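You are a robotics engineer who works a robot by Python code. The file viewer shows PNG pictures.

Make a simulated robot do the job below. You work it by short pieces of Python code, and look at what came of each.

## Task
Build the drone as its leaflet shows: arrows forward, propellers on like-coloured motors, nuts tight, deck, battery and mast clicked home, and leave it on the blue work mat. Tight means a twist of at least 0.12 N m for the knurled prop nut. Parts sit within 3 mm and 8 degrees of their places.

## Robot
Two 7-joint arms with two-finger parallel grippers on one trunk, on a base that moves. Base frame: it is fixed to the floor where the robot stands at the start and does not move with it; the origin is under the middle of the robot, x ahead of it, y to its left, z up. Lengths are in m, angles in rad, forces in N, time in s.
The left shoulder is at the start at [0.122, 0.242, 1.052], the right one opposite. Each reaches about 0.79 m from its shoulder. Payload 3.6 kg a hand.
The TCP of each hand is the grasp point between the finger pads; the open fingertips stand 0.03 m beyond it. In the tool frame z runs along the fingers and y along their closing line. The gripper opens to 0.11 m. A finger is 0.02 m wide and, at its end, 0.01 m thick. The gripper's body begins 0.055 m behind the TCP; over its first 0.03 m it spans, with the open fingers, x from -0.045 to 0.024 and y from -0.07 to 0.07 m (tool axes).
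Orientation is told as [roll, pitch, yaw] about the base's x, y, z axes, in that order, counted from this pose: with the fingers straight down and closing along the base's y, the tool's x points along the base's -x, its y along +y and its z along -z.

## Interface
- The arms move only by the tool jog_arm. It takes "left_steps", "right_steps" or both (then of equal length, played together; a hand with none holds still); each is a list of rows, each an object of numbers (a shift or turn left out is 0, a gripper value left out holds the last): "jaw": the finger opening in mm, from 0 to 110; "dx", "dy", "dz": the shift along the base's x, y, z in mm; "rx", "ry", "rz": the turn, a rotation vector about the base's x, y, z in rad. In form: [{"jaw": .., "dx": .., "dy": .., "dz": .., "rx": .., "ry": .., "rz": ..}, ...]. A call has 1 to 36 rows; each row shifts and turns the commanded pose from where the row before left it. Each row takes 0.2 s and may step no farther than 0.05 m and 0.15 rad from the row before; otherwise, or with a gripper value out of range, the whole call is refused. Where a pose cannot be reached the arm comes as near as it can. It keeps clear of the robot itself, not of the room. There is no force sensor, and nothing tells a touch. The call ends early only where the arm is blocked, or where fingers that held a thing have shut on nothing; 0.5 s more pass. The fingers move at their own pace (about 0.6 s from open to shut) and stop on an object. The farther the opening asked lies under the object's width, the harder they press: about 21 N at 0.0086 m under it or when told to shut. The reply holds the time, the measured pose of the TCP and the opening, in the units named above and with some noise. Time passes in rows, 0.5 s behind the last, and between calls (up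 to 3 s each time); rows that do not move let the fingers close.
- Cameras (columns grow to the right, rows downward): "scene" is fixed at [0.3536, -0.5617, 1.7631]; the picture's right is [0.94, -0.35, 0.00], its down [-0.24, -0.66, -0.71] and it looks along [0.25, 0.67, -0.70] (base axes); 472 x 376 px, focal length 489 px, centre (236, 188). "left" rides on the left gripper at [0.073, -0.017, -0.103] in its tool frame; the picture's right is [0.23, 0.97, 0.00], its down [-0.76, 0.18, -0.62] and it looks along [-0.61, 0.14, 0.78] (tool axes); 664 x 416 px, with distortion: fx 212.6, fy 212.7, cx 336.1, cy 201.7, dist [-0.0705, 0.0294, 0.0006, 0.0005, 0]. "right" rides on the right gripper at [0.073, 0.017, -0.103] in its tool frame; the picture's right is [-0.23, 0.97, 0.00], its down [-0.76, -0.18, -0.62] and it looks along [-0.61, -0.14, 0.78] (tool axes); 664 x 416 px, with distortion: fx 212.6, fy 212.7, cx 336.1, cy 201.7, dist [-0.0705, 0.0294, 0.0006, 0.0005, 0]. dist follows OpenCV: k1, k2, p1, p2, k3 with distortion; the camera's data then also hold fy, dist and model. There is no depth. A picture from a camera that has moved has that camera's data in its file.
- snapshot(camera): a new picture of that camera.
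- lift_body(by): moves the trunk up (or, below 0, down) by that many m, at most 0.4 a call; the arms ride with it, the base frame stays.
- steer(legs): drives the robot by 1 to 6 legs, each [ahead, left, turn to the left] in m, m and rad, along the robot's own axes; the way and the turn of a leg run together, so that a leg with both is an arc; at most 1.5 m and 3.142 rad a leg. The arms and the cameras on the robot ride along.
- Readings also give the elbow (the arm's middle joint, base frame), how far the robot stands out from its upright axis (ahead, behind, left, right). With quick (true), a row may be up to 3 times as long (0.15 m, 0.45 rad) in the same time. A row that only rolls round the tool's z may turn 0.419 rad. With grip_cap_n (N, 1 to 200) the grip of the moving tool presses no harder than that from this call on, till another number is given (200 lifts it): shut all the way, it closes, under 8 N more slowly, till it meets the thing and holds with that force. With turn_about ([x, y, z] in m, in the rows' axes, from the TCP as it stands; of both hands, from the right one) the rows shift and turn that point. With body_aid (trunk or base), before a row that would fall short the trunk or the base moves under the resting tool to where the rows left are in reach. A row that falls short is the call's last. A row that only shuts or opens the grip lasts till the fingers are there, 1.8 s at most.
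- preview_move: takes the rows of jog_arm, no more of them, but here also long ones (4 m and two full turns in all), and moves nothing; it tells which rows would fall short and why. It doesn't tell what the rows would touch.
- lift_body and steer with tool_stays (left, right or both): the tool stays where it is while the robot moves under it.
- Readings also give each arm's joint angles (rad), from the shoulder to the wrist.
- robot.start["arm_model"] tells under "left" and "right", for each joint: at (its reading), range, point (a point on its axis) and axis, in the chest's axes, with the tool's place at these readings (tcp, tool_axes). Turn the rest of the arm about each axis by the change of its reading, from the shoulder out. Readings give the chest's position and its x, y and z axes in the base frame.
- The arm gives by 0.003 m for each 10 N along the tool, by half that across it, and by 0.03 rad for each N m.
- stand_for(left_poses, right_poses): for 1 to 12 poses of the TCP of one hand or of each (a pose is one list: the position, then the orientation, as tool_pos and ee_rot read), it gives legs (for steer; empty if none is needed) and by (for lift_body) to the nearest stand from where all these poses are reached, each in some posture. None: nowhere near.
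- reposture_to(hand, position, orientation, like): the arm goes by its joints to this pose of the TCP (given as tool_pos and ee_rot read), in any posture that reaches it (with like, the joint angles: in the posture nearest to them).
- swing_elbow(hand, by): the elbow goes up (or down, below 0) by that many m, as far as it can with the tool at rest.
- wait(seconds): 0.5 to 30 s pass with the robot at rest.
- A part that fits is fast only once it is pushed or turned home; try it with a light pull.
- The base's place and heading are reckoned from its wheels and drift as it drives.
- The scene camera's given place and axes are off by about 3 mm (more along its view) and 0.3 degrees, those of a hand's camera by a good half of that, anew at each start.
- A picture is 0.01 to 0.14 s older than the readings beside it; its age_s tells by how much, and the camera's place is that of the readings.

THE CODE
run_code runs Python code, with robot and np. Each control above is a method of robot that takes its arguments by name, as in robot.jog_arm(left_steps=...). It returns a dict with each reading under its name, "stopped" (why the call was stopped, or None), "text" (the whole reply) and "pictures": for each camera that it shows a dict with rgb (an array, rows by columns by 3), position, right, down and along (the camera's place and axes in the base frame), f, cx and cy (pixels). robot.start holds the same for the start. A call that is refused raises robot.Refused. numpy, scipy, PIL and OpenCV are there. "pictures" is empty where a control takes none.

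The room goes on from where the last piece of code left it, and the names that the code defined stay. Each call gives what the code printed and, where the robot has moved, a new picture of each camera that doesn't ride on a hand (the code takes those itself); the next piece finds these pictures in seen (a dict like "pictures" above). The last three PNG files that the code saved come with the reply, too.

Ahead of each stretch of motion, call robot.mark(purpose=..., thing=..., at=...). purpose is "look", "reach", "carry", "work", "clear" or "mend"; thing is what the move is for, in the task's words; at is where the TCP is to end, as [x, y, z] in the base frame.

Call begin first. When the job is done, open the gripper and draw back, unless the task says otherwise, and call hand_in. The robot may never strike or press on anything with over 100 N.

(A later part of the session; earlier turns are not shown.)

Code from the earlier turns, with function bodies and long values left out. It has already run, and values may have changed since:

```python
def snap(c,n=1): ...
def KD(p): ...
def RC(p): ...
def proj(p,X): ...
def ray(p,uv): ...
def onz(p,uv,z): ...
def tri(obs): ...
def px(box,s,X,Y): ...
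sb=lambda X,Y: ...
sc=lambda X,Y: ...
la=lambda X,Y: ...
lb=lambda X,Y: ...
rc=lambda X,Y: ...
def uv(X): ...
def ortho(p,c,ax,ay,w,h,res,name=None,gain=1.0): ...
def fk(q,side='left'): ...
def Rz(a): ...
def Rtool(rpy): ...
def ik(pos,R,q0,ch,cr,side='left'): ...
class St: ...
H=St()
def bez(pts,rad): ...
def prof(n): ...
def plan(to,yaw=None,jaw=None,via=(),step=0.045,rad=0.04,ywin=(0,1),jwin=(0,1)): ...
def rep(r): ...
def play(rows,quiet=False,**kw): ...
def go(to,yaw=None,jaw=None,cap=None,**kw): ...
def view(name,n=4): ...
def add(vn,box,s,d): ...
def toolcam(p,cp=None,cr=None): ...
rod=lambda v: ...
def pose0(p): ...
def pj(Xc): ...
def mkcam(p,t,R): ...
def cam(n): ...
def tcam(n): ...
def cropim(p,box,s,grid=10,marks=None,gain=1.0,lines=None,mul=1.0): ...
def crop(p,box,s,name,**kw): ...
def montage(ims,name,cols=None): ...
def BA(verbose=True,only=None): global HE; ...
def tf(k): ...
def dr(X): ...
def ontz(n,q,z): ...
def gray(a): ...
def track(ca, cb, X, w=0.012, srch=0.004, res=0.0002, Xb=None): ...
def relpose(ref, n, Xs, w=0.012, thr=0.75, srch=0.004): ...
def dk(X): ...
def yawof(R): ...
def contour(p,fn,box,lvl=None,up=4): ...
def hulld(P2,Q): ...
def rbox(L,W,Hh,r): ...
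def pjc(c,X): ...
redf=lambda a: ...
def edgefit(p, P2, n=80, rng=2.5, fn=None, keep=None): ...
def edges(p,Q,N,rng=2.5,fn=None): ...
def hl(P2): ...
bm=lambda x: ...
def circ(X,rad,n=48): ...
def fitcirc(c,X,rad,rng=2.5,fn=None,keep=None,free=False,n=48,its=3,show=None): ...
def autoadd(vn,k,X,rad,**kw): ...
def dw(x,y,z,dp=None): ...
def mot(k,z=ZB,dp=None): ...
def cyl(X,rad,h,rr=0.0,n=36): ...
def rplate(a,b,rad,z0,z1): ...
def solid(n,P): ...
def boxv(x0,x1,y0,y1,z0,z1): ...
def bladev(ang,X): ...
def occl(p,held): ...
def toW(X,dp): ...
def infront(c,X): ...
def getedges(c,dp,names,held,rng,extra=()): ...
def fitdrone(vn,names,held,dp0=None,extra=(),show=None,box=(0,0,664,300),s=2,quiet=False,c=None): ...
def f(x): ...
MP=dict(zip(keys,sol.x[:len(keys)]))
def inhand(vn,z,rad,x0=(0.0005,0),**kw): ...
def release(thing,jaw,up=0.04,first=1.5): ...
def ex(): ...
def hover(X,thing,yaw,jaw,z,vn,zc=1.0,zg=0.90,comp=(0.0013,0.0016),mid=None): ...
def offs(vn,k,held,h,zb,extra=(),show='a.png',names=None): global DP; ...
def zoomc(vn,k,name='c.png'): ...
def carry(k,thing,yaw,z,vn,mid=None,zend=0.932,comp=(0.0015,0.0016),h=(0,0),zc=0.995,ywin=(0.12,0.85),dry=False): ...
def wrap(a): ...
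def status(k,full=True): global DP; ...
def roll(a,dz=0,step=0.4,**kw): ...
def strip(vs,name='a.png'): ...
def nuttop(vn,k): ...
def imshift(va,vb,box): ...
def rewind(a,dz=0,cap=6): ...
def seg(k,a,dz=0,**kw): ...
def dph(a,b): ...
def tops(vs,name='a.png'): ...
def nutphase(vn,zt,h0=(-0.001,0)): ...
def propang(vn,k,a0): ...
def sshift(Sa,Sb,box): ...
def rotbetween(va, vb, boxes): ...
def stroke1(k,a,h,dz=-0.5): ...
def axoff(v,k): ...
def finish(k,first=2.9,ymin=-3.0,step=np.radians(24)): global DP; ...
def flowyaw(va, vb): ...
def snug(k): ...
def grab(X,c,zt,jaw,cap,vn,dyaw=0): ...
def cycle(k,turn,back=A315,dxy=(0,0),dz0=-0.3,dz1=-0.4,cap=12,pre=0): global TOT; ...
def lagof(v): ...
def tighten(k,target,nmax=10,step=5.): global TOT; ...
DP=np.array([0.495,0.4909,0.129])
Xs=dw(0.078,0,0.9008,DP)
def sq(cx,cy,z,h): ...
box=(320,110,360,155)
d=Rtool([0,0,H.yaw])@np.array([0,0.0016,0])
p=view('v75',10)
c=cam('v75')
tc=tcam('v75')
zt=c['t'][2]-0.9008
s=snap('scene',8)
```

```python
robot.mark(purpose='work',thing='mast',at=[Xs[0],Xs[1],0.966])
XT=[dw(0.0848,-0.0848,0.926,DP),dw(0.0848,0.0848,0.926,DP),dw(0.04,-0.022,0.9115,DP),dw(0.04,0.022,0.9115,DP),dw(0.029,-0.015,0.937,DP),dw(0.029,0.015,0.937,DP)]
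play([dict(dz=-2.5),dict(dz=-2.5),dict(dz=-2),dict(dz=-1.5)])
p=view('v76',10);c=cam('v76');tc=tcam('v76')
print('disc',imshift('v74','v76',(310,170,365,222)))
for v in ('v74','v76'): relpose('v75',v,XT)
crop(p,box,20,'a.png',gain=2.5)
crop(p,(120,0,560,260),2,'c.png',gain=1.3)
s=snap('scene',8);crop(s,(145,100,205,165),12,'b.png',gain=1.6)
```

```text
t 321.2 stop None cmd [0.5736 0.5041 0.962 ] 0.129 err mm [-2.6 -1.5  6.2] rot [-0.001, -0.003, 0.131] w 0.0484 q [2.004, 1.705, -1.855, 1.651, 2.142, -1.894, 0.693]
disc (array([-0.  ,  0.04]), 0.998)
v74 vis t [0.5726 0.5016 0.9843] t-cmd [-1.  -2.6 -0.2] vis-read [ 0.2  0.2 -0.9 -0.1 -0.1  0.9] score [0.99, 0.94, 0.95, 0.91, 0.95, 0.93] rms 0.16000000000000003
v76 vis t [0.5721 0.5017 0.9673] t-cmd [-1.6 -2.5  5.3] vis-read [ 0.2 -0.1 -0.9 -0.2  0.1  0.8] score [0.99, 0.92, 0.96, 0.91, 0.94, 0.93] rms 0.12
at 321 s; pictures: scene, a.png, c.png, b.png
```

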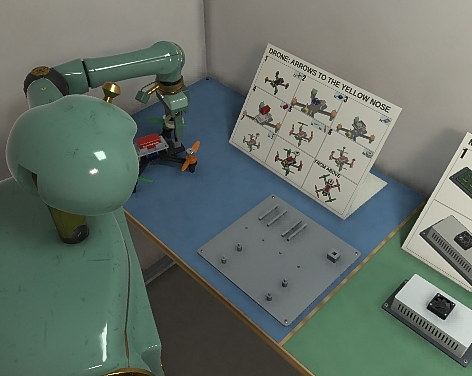

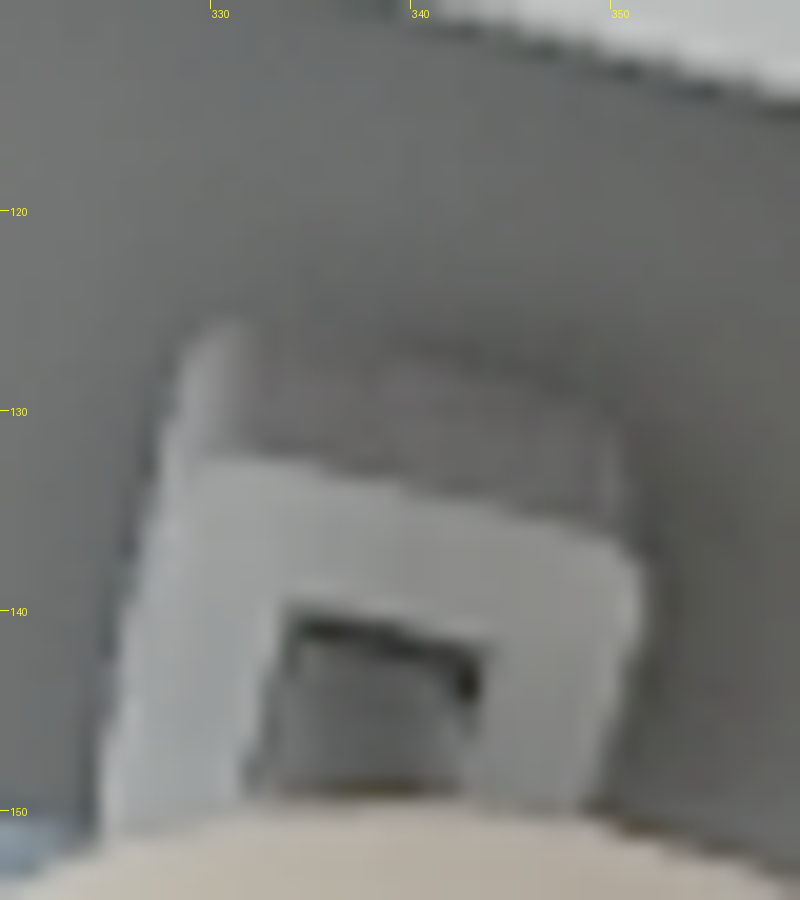

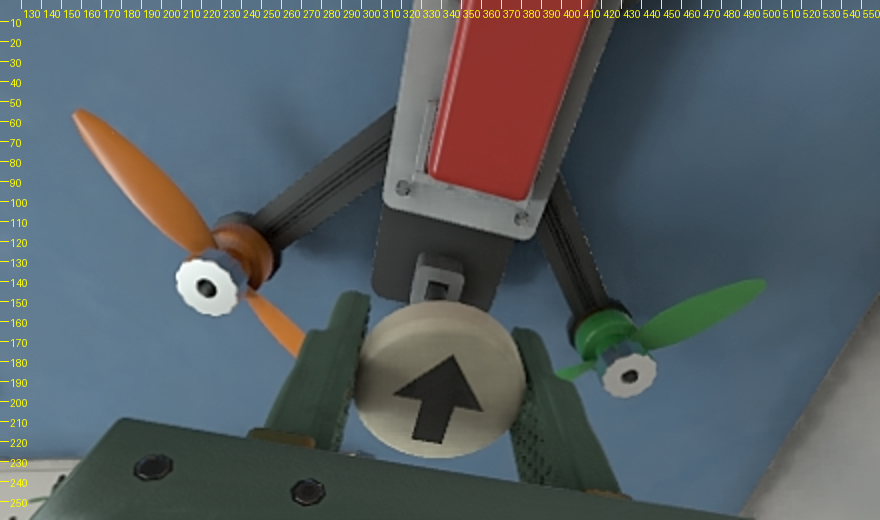

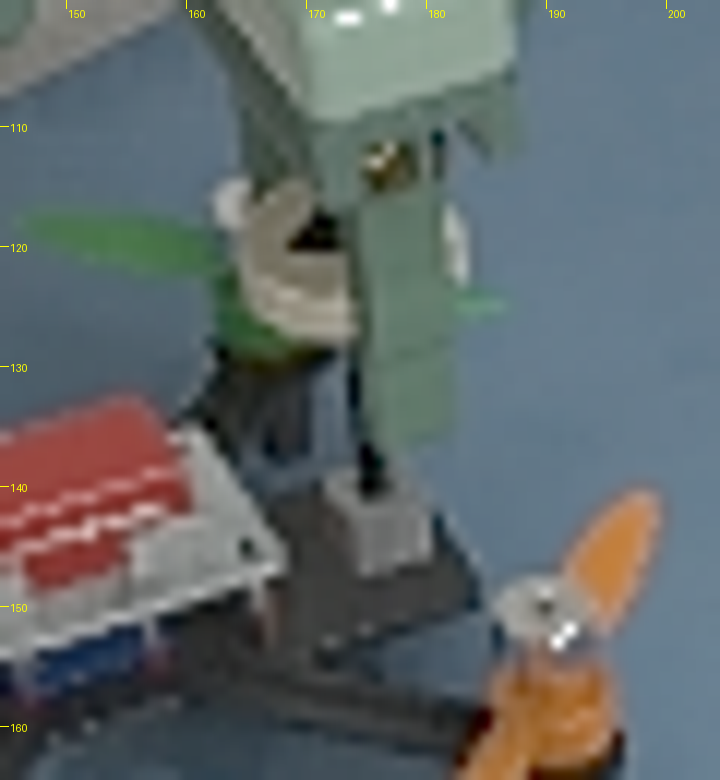

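```python
s_before=snap('scene',8)
robot.mark(purpose='work',thing='mast',at=[Xs[0],Xs[1],0.9715])
play([dict(dz=4),dict(dz=3.5),dict(dz=2.3)])
p=view('v77',10);c=cam('v77');tc=tcam('v77')
print('disc',imshift('v76','v77',(310,170,365,222)))
for nm,b in dict(sock=(322,122,356,148),nutO=(205,120,255,165),nutG=(405,150,455,200),deck=(305,70,390,120),bg=(122,215,165,240),wall=(500,150,560,220)).items():
    try: print(nm,imshift('v76','v77',b),'free ref',imshift('v76','v75',b))
    except Exception as e: print(nm,'fail')
relpose('v75','v77',XT)
crop(p,box,20,'a.png',gain=2.5)
crop(p,(120,0,560,260),2,'c.png',gain=1.3)
s=snap('scene',8);crop(s,(145,100,205,165),12,'b.png',gain=1.6)
```

```text
t 322.1 stop None cmd [0.5736 0.5041 0.9718] 0.129 err mm [-0.6 -1.4 -2.1] rot [-0.001, -0.003, 0.131] w 0.0484 q [2.004, 1.707, -1.84, 1.656, 2.152, -1.913, 0.703]
disc (array([ 0.01, -0.17]), 0.994)
sock (array([-0.45,  1.34]), 0.979) free ref (array([ 0.35, -1.7 ]), 0.981)
nutO (array([0.02, 1.01]), 0.996) free ref (array([ 2.3 , -2.31]), 0.991)
nutG (array([-0.48,  0.83]), 0.985) free ref (array([-1.03, -2.52]), 0.981)
deck (array([-0.36,  1.07]), 0.979) free ref (array([ 0.53, -1.75]), 0.973)
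bg (array([ 1.45, -1.83]), 0.991) free ref (array([ 1.31, -1.29]), 0.986)
wall (array([-0.96, -2.37]), 0.993) free ref (array([-0.79, -2.33]), 0.994)
v77 vis t [0.5713 0.5016 0.9674] t-cmd [-2.3 -2.5 -4.4] vis-read [-1.8 -1.  -3.3 -0.2  0.3 -0.3] score [0.99, 0.97, 0.96, 0.88, 0.94, 0.93] rms 0.30000000000000004
at 322 s; pictures: scene, a.png, c.png, b.png
```

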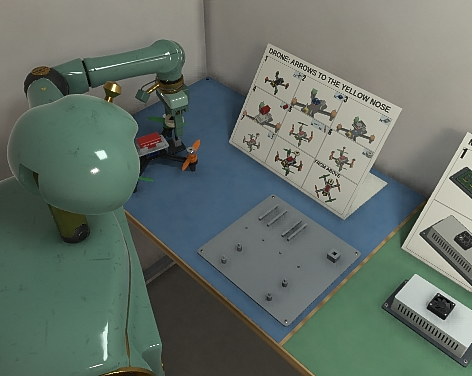

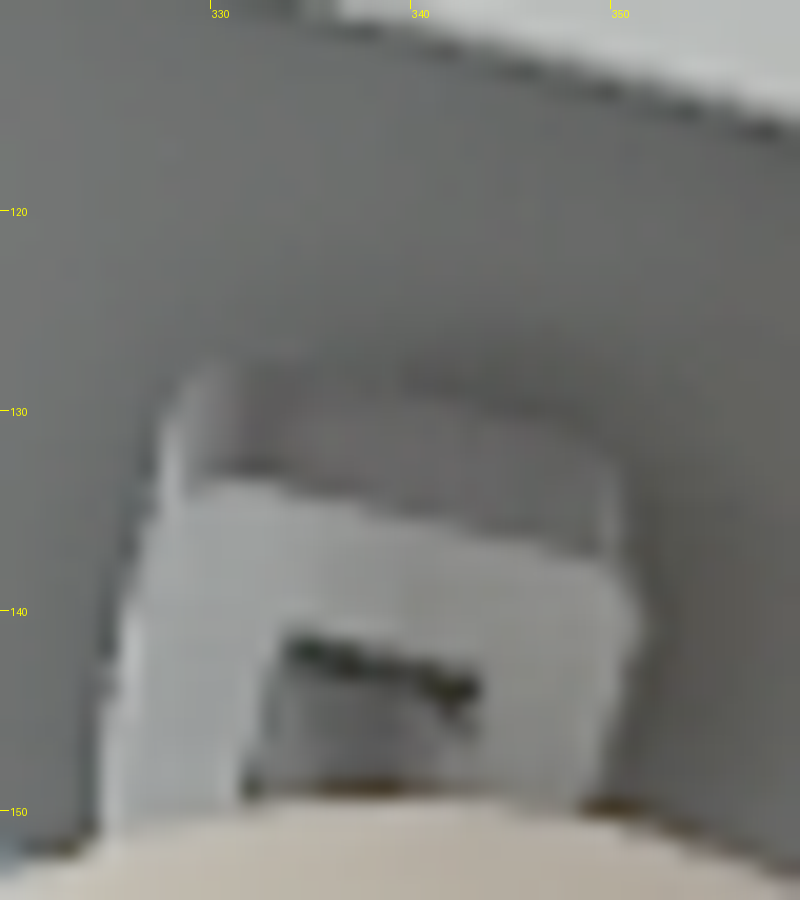

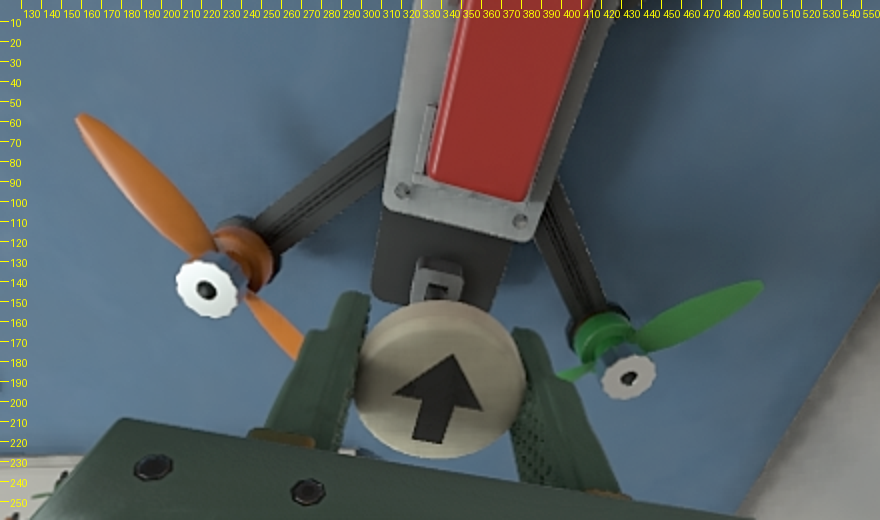

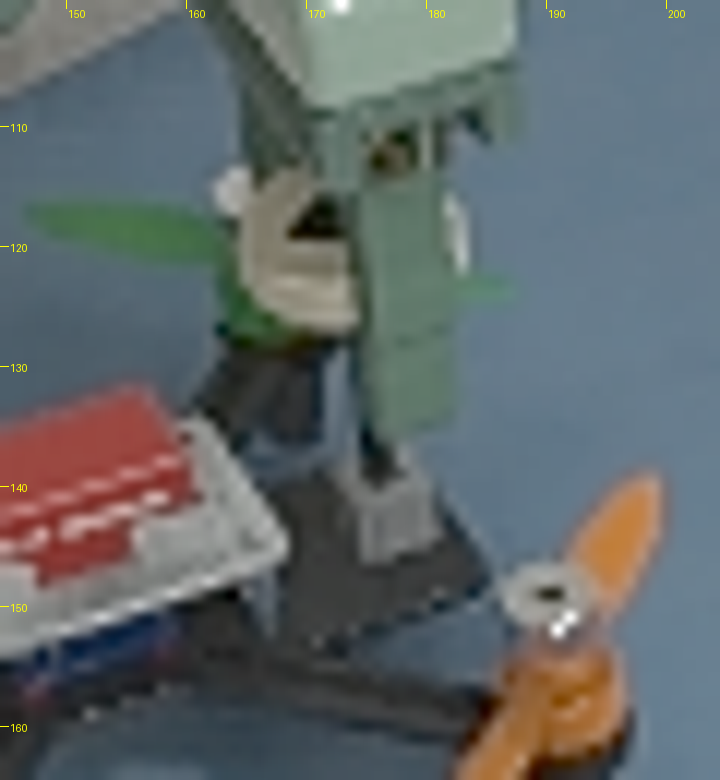

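```python
for tg in ([0.50,0.48,1.12],[0.52,0.46,1.13],[0.55,0.42,1.13],[0.57,0.38,1.12],[0.6,0.32,1.12]):
    rows=plan(np.array(tg),yaw=H.yaw,via=[[H.p[0],H.p[1],1.07]],rad=0.04)
    print(tg,len(rows),robot.preview_move(left_steps=rows)['text'])
print([ (j['range']) for j in robot.start['arm_model']['left']['joints']] if 'joints' in robot.start['arm_model']['left'] else robot.start['arm_model']['left'].keys())
```

```text
[0.5, 0.48, 1.12] 6 every row is in reach
[0.52, 0.46, 1.13] 6 every row is in reach
[0.55, 0.42, 1.13] 7 every row is in reach
[0.57, 0.38, 1.12] 7 every row is in reach
[0.6, 0.32, 1.12] 8 every row is in reach
dict_keys(['at', 'range', 'point', 'axis', 'slides', 'tcp', 'tool_axes'])
at 322 s; pictures: scene
```

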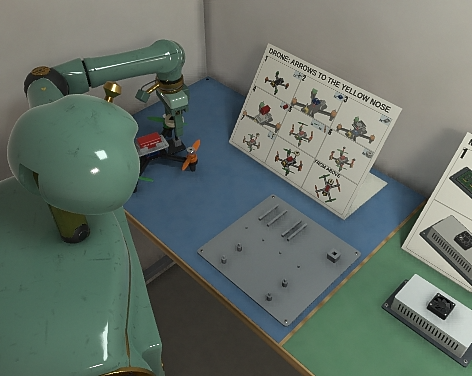

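```python
robot.mark(purpose='work',thing='mast',at=[Xs[0],Xs[1],0.967])
play([dict(dz=-3,dx=-0.3),dict(dz=-2.8,dx=-0.2)])
tg=np.array([0.50,0.48,1.12])
robot.mark(purpose='clear',thing='mast',at=list(tg))
P0=H.p.copy();H.p=P0+[0,0,0.001]
rows=[dict(dz=1,jaw=65),dict(dz=0.01,jaw=66)]+[{k:v for k,v in w.items() if k!='jaw'} for w in plan(tg,yaw=H.yaw,via=[[H.p[0],H.p[1],1.07]],rad=0.04)]
H.p=P0
play(rows)
p=view('v78',10)
crop(p,(130,0,560,300),2,'a.png',gain=1.3)
s=snap('scene',8);crop(s,(110,80,230,200),7,'b.png',gain=1.5)
```

```text
t 322.7 stop None cmd [0.5731 0.5041 0.966 ] 0.129 err mm [ 1.8 -2.3  2. ] rot [-0.001, 0.001, 0.129] w 0.0484 q [1.997, 1.703, -1.845, 1.651, 2.147, -1.902, 0.696]
t 324.9 stop None cmd [0.5  0.48 1.12] 0.129 err mm [ 0.7 -0.1  2.3] rot [-0.001, -0.001, 0.129] w 0.0657 q [1.754, 1.834, -1.127, 1.829, 2.855, -2.717, 1.316]
at 325 s; pictures: scene, a.png, b.png
```

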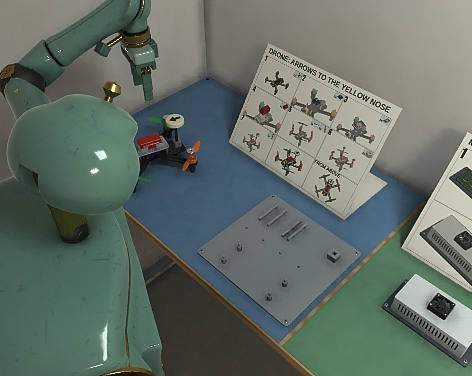

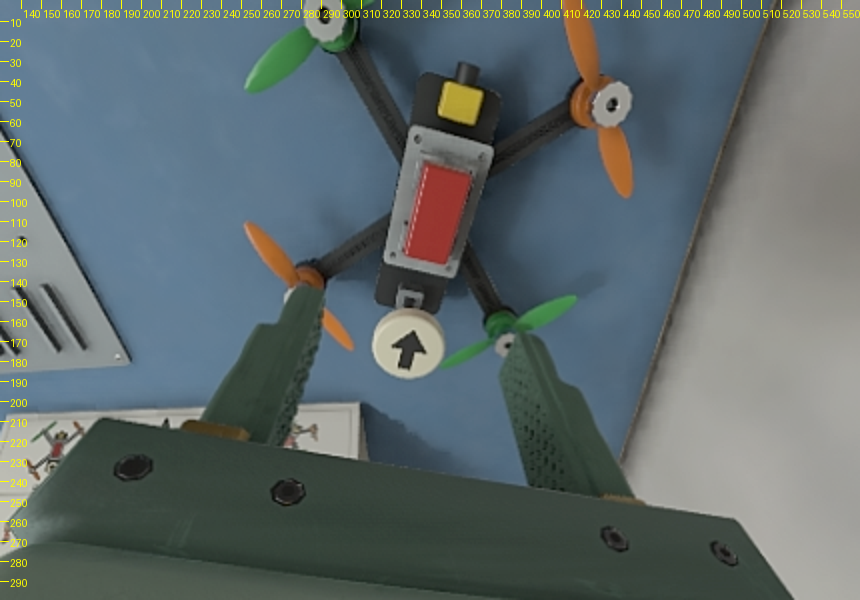

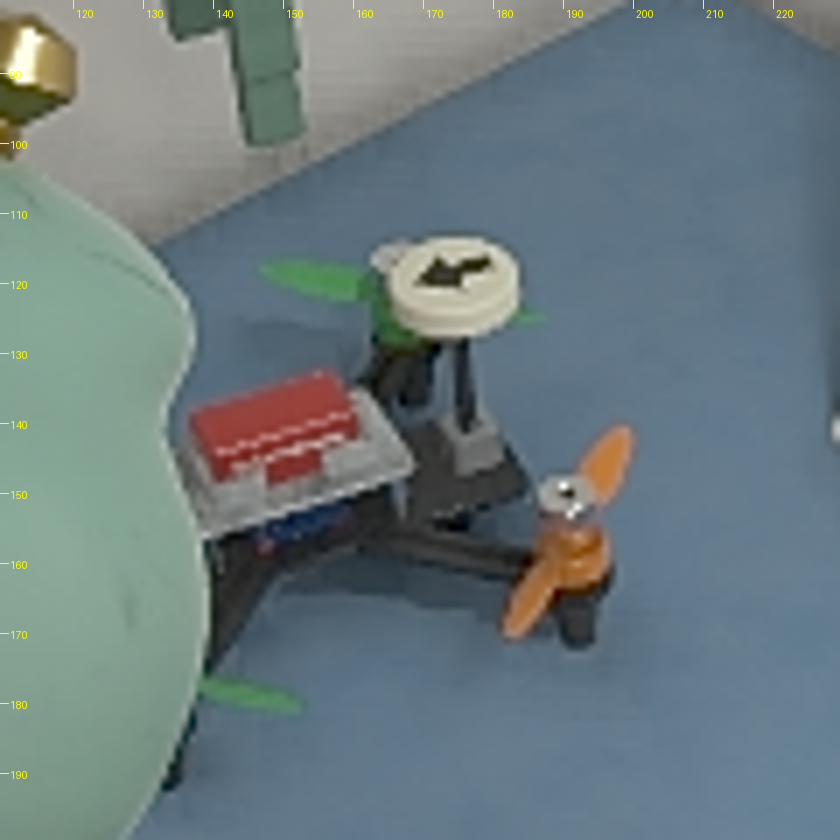

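```python
c=cam('v78');b=(130,0,560,300)
W=lambda q,z: onz(c,px(b,2,*q),z)
nuts={'FG':(324,21),'FO':(611,104),'RG':(508,345)}
for k,q in nuts.items(): print(k,W(q,0.926))
for sx,sy in((-1,-1),(-1,1),(1,1),(1,-1)): print((sx,sy),dw(sx*.0848,sy*.0848,.926,DP))
tip=W((413,327),0.9753);tail=W((405.5,368),0.9753);d=tail-tip
print('disc',(tip+tail)/2,'arrow yaw',np.arctan2(d[1],d[0]),'socket',Xs)
crop(p,(230,0,460,200),4,'a.png',gain=1.3,lines=[hl(pjc(c,cyl(np.array([Xs[0],Xs[1],0.9753]),0.0242,0.012)))])
s=snap('scene',10)
crop(s,(220,35,410,225),5,'b.png',gain=1.3)
s0=robot.start['pictures']['scene']
from PIL import Image
Image.fromarray(np.hstack([np.asarray(s0['rgb']).astype(np.uint8),np.clip(np.asarray(s['rgb']),0,255).astype(np.uint8)])).resize((1416,564)).save('c.png')
# mat's near edge
for q in [(130,215),(200,280),(278,345)]: print('edge',onz(s,q,0.848) if 'R' in s else (lambda dv:np.array(s['position'])+dv*(0.848-s['position'][2])/dv[2])(np.array(s['along'])+np.array(s['right'])*(q[0]-s['cx'])/s['f']+np.array(s['down'])*(q[1]-s['cy'])/s['f']))
```

```text
FG [0.4256 0.3974 0.926 ]
FO [0.4018 0.564  0.926 ]
RG [0.57   0.5854 0.926 ]
(-1, -1) [0.4218 0.3959 0.926 ]
(-1, 1) [0.4    0.5641 0.926 ]
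(1, 1) [0.5682 0.5859 0.926 ]
(1, -1) [0.59   0.4177 0.926 ]
disc [0.5732 0.5013 0.9753] arrow yaw 0.19856070256262076 socket [0.5724 0.5009 0.9008]
edge [0.3912 0.3166 0.848 ]
edge [0.499  0.0667 0.848 ]
edge [ 0.5999 -0.1377  0.848 ]
at 325 s; pictures: a.png, b.png, c.png
```

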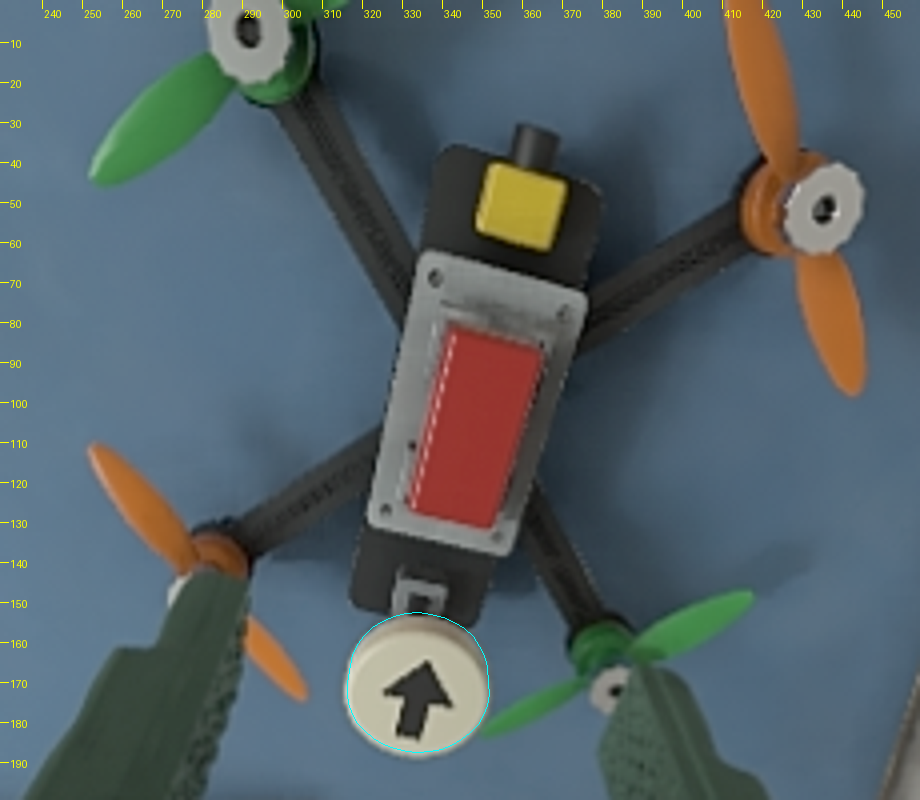

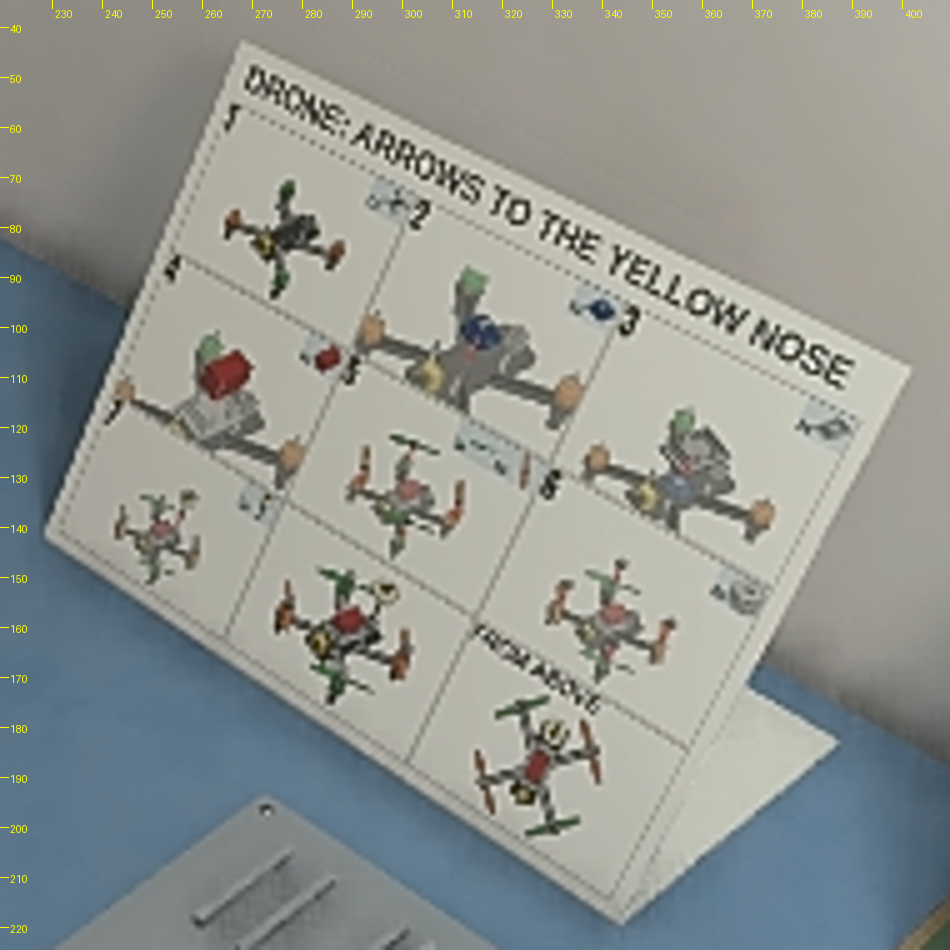

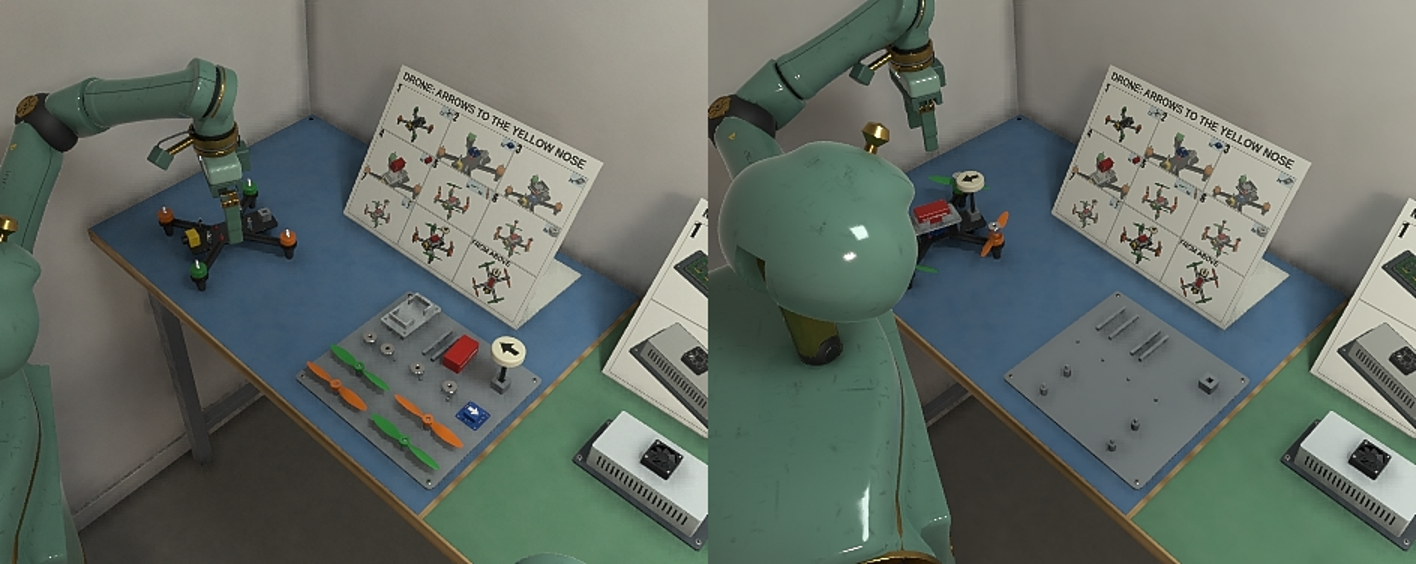

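Request:
hand_in()

```text
Handed in.
```

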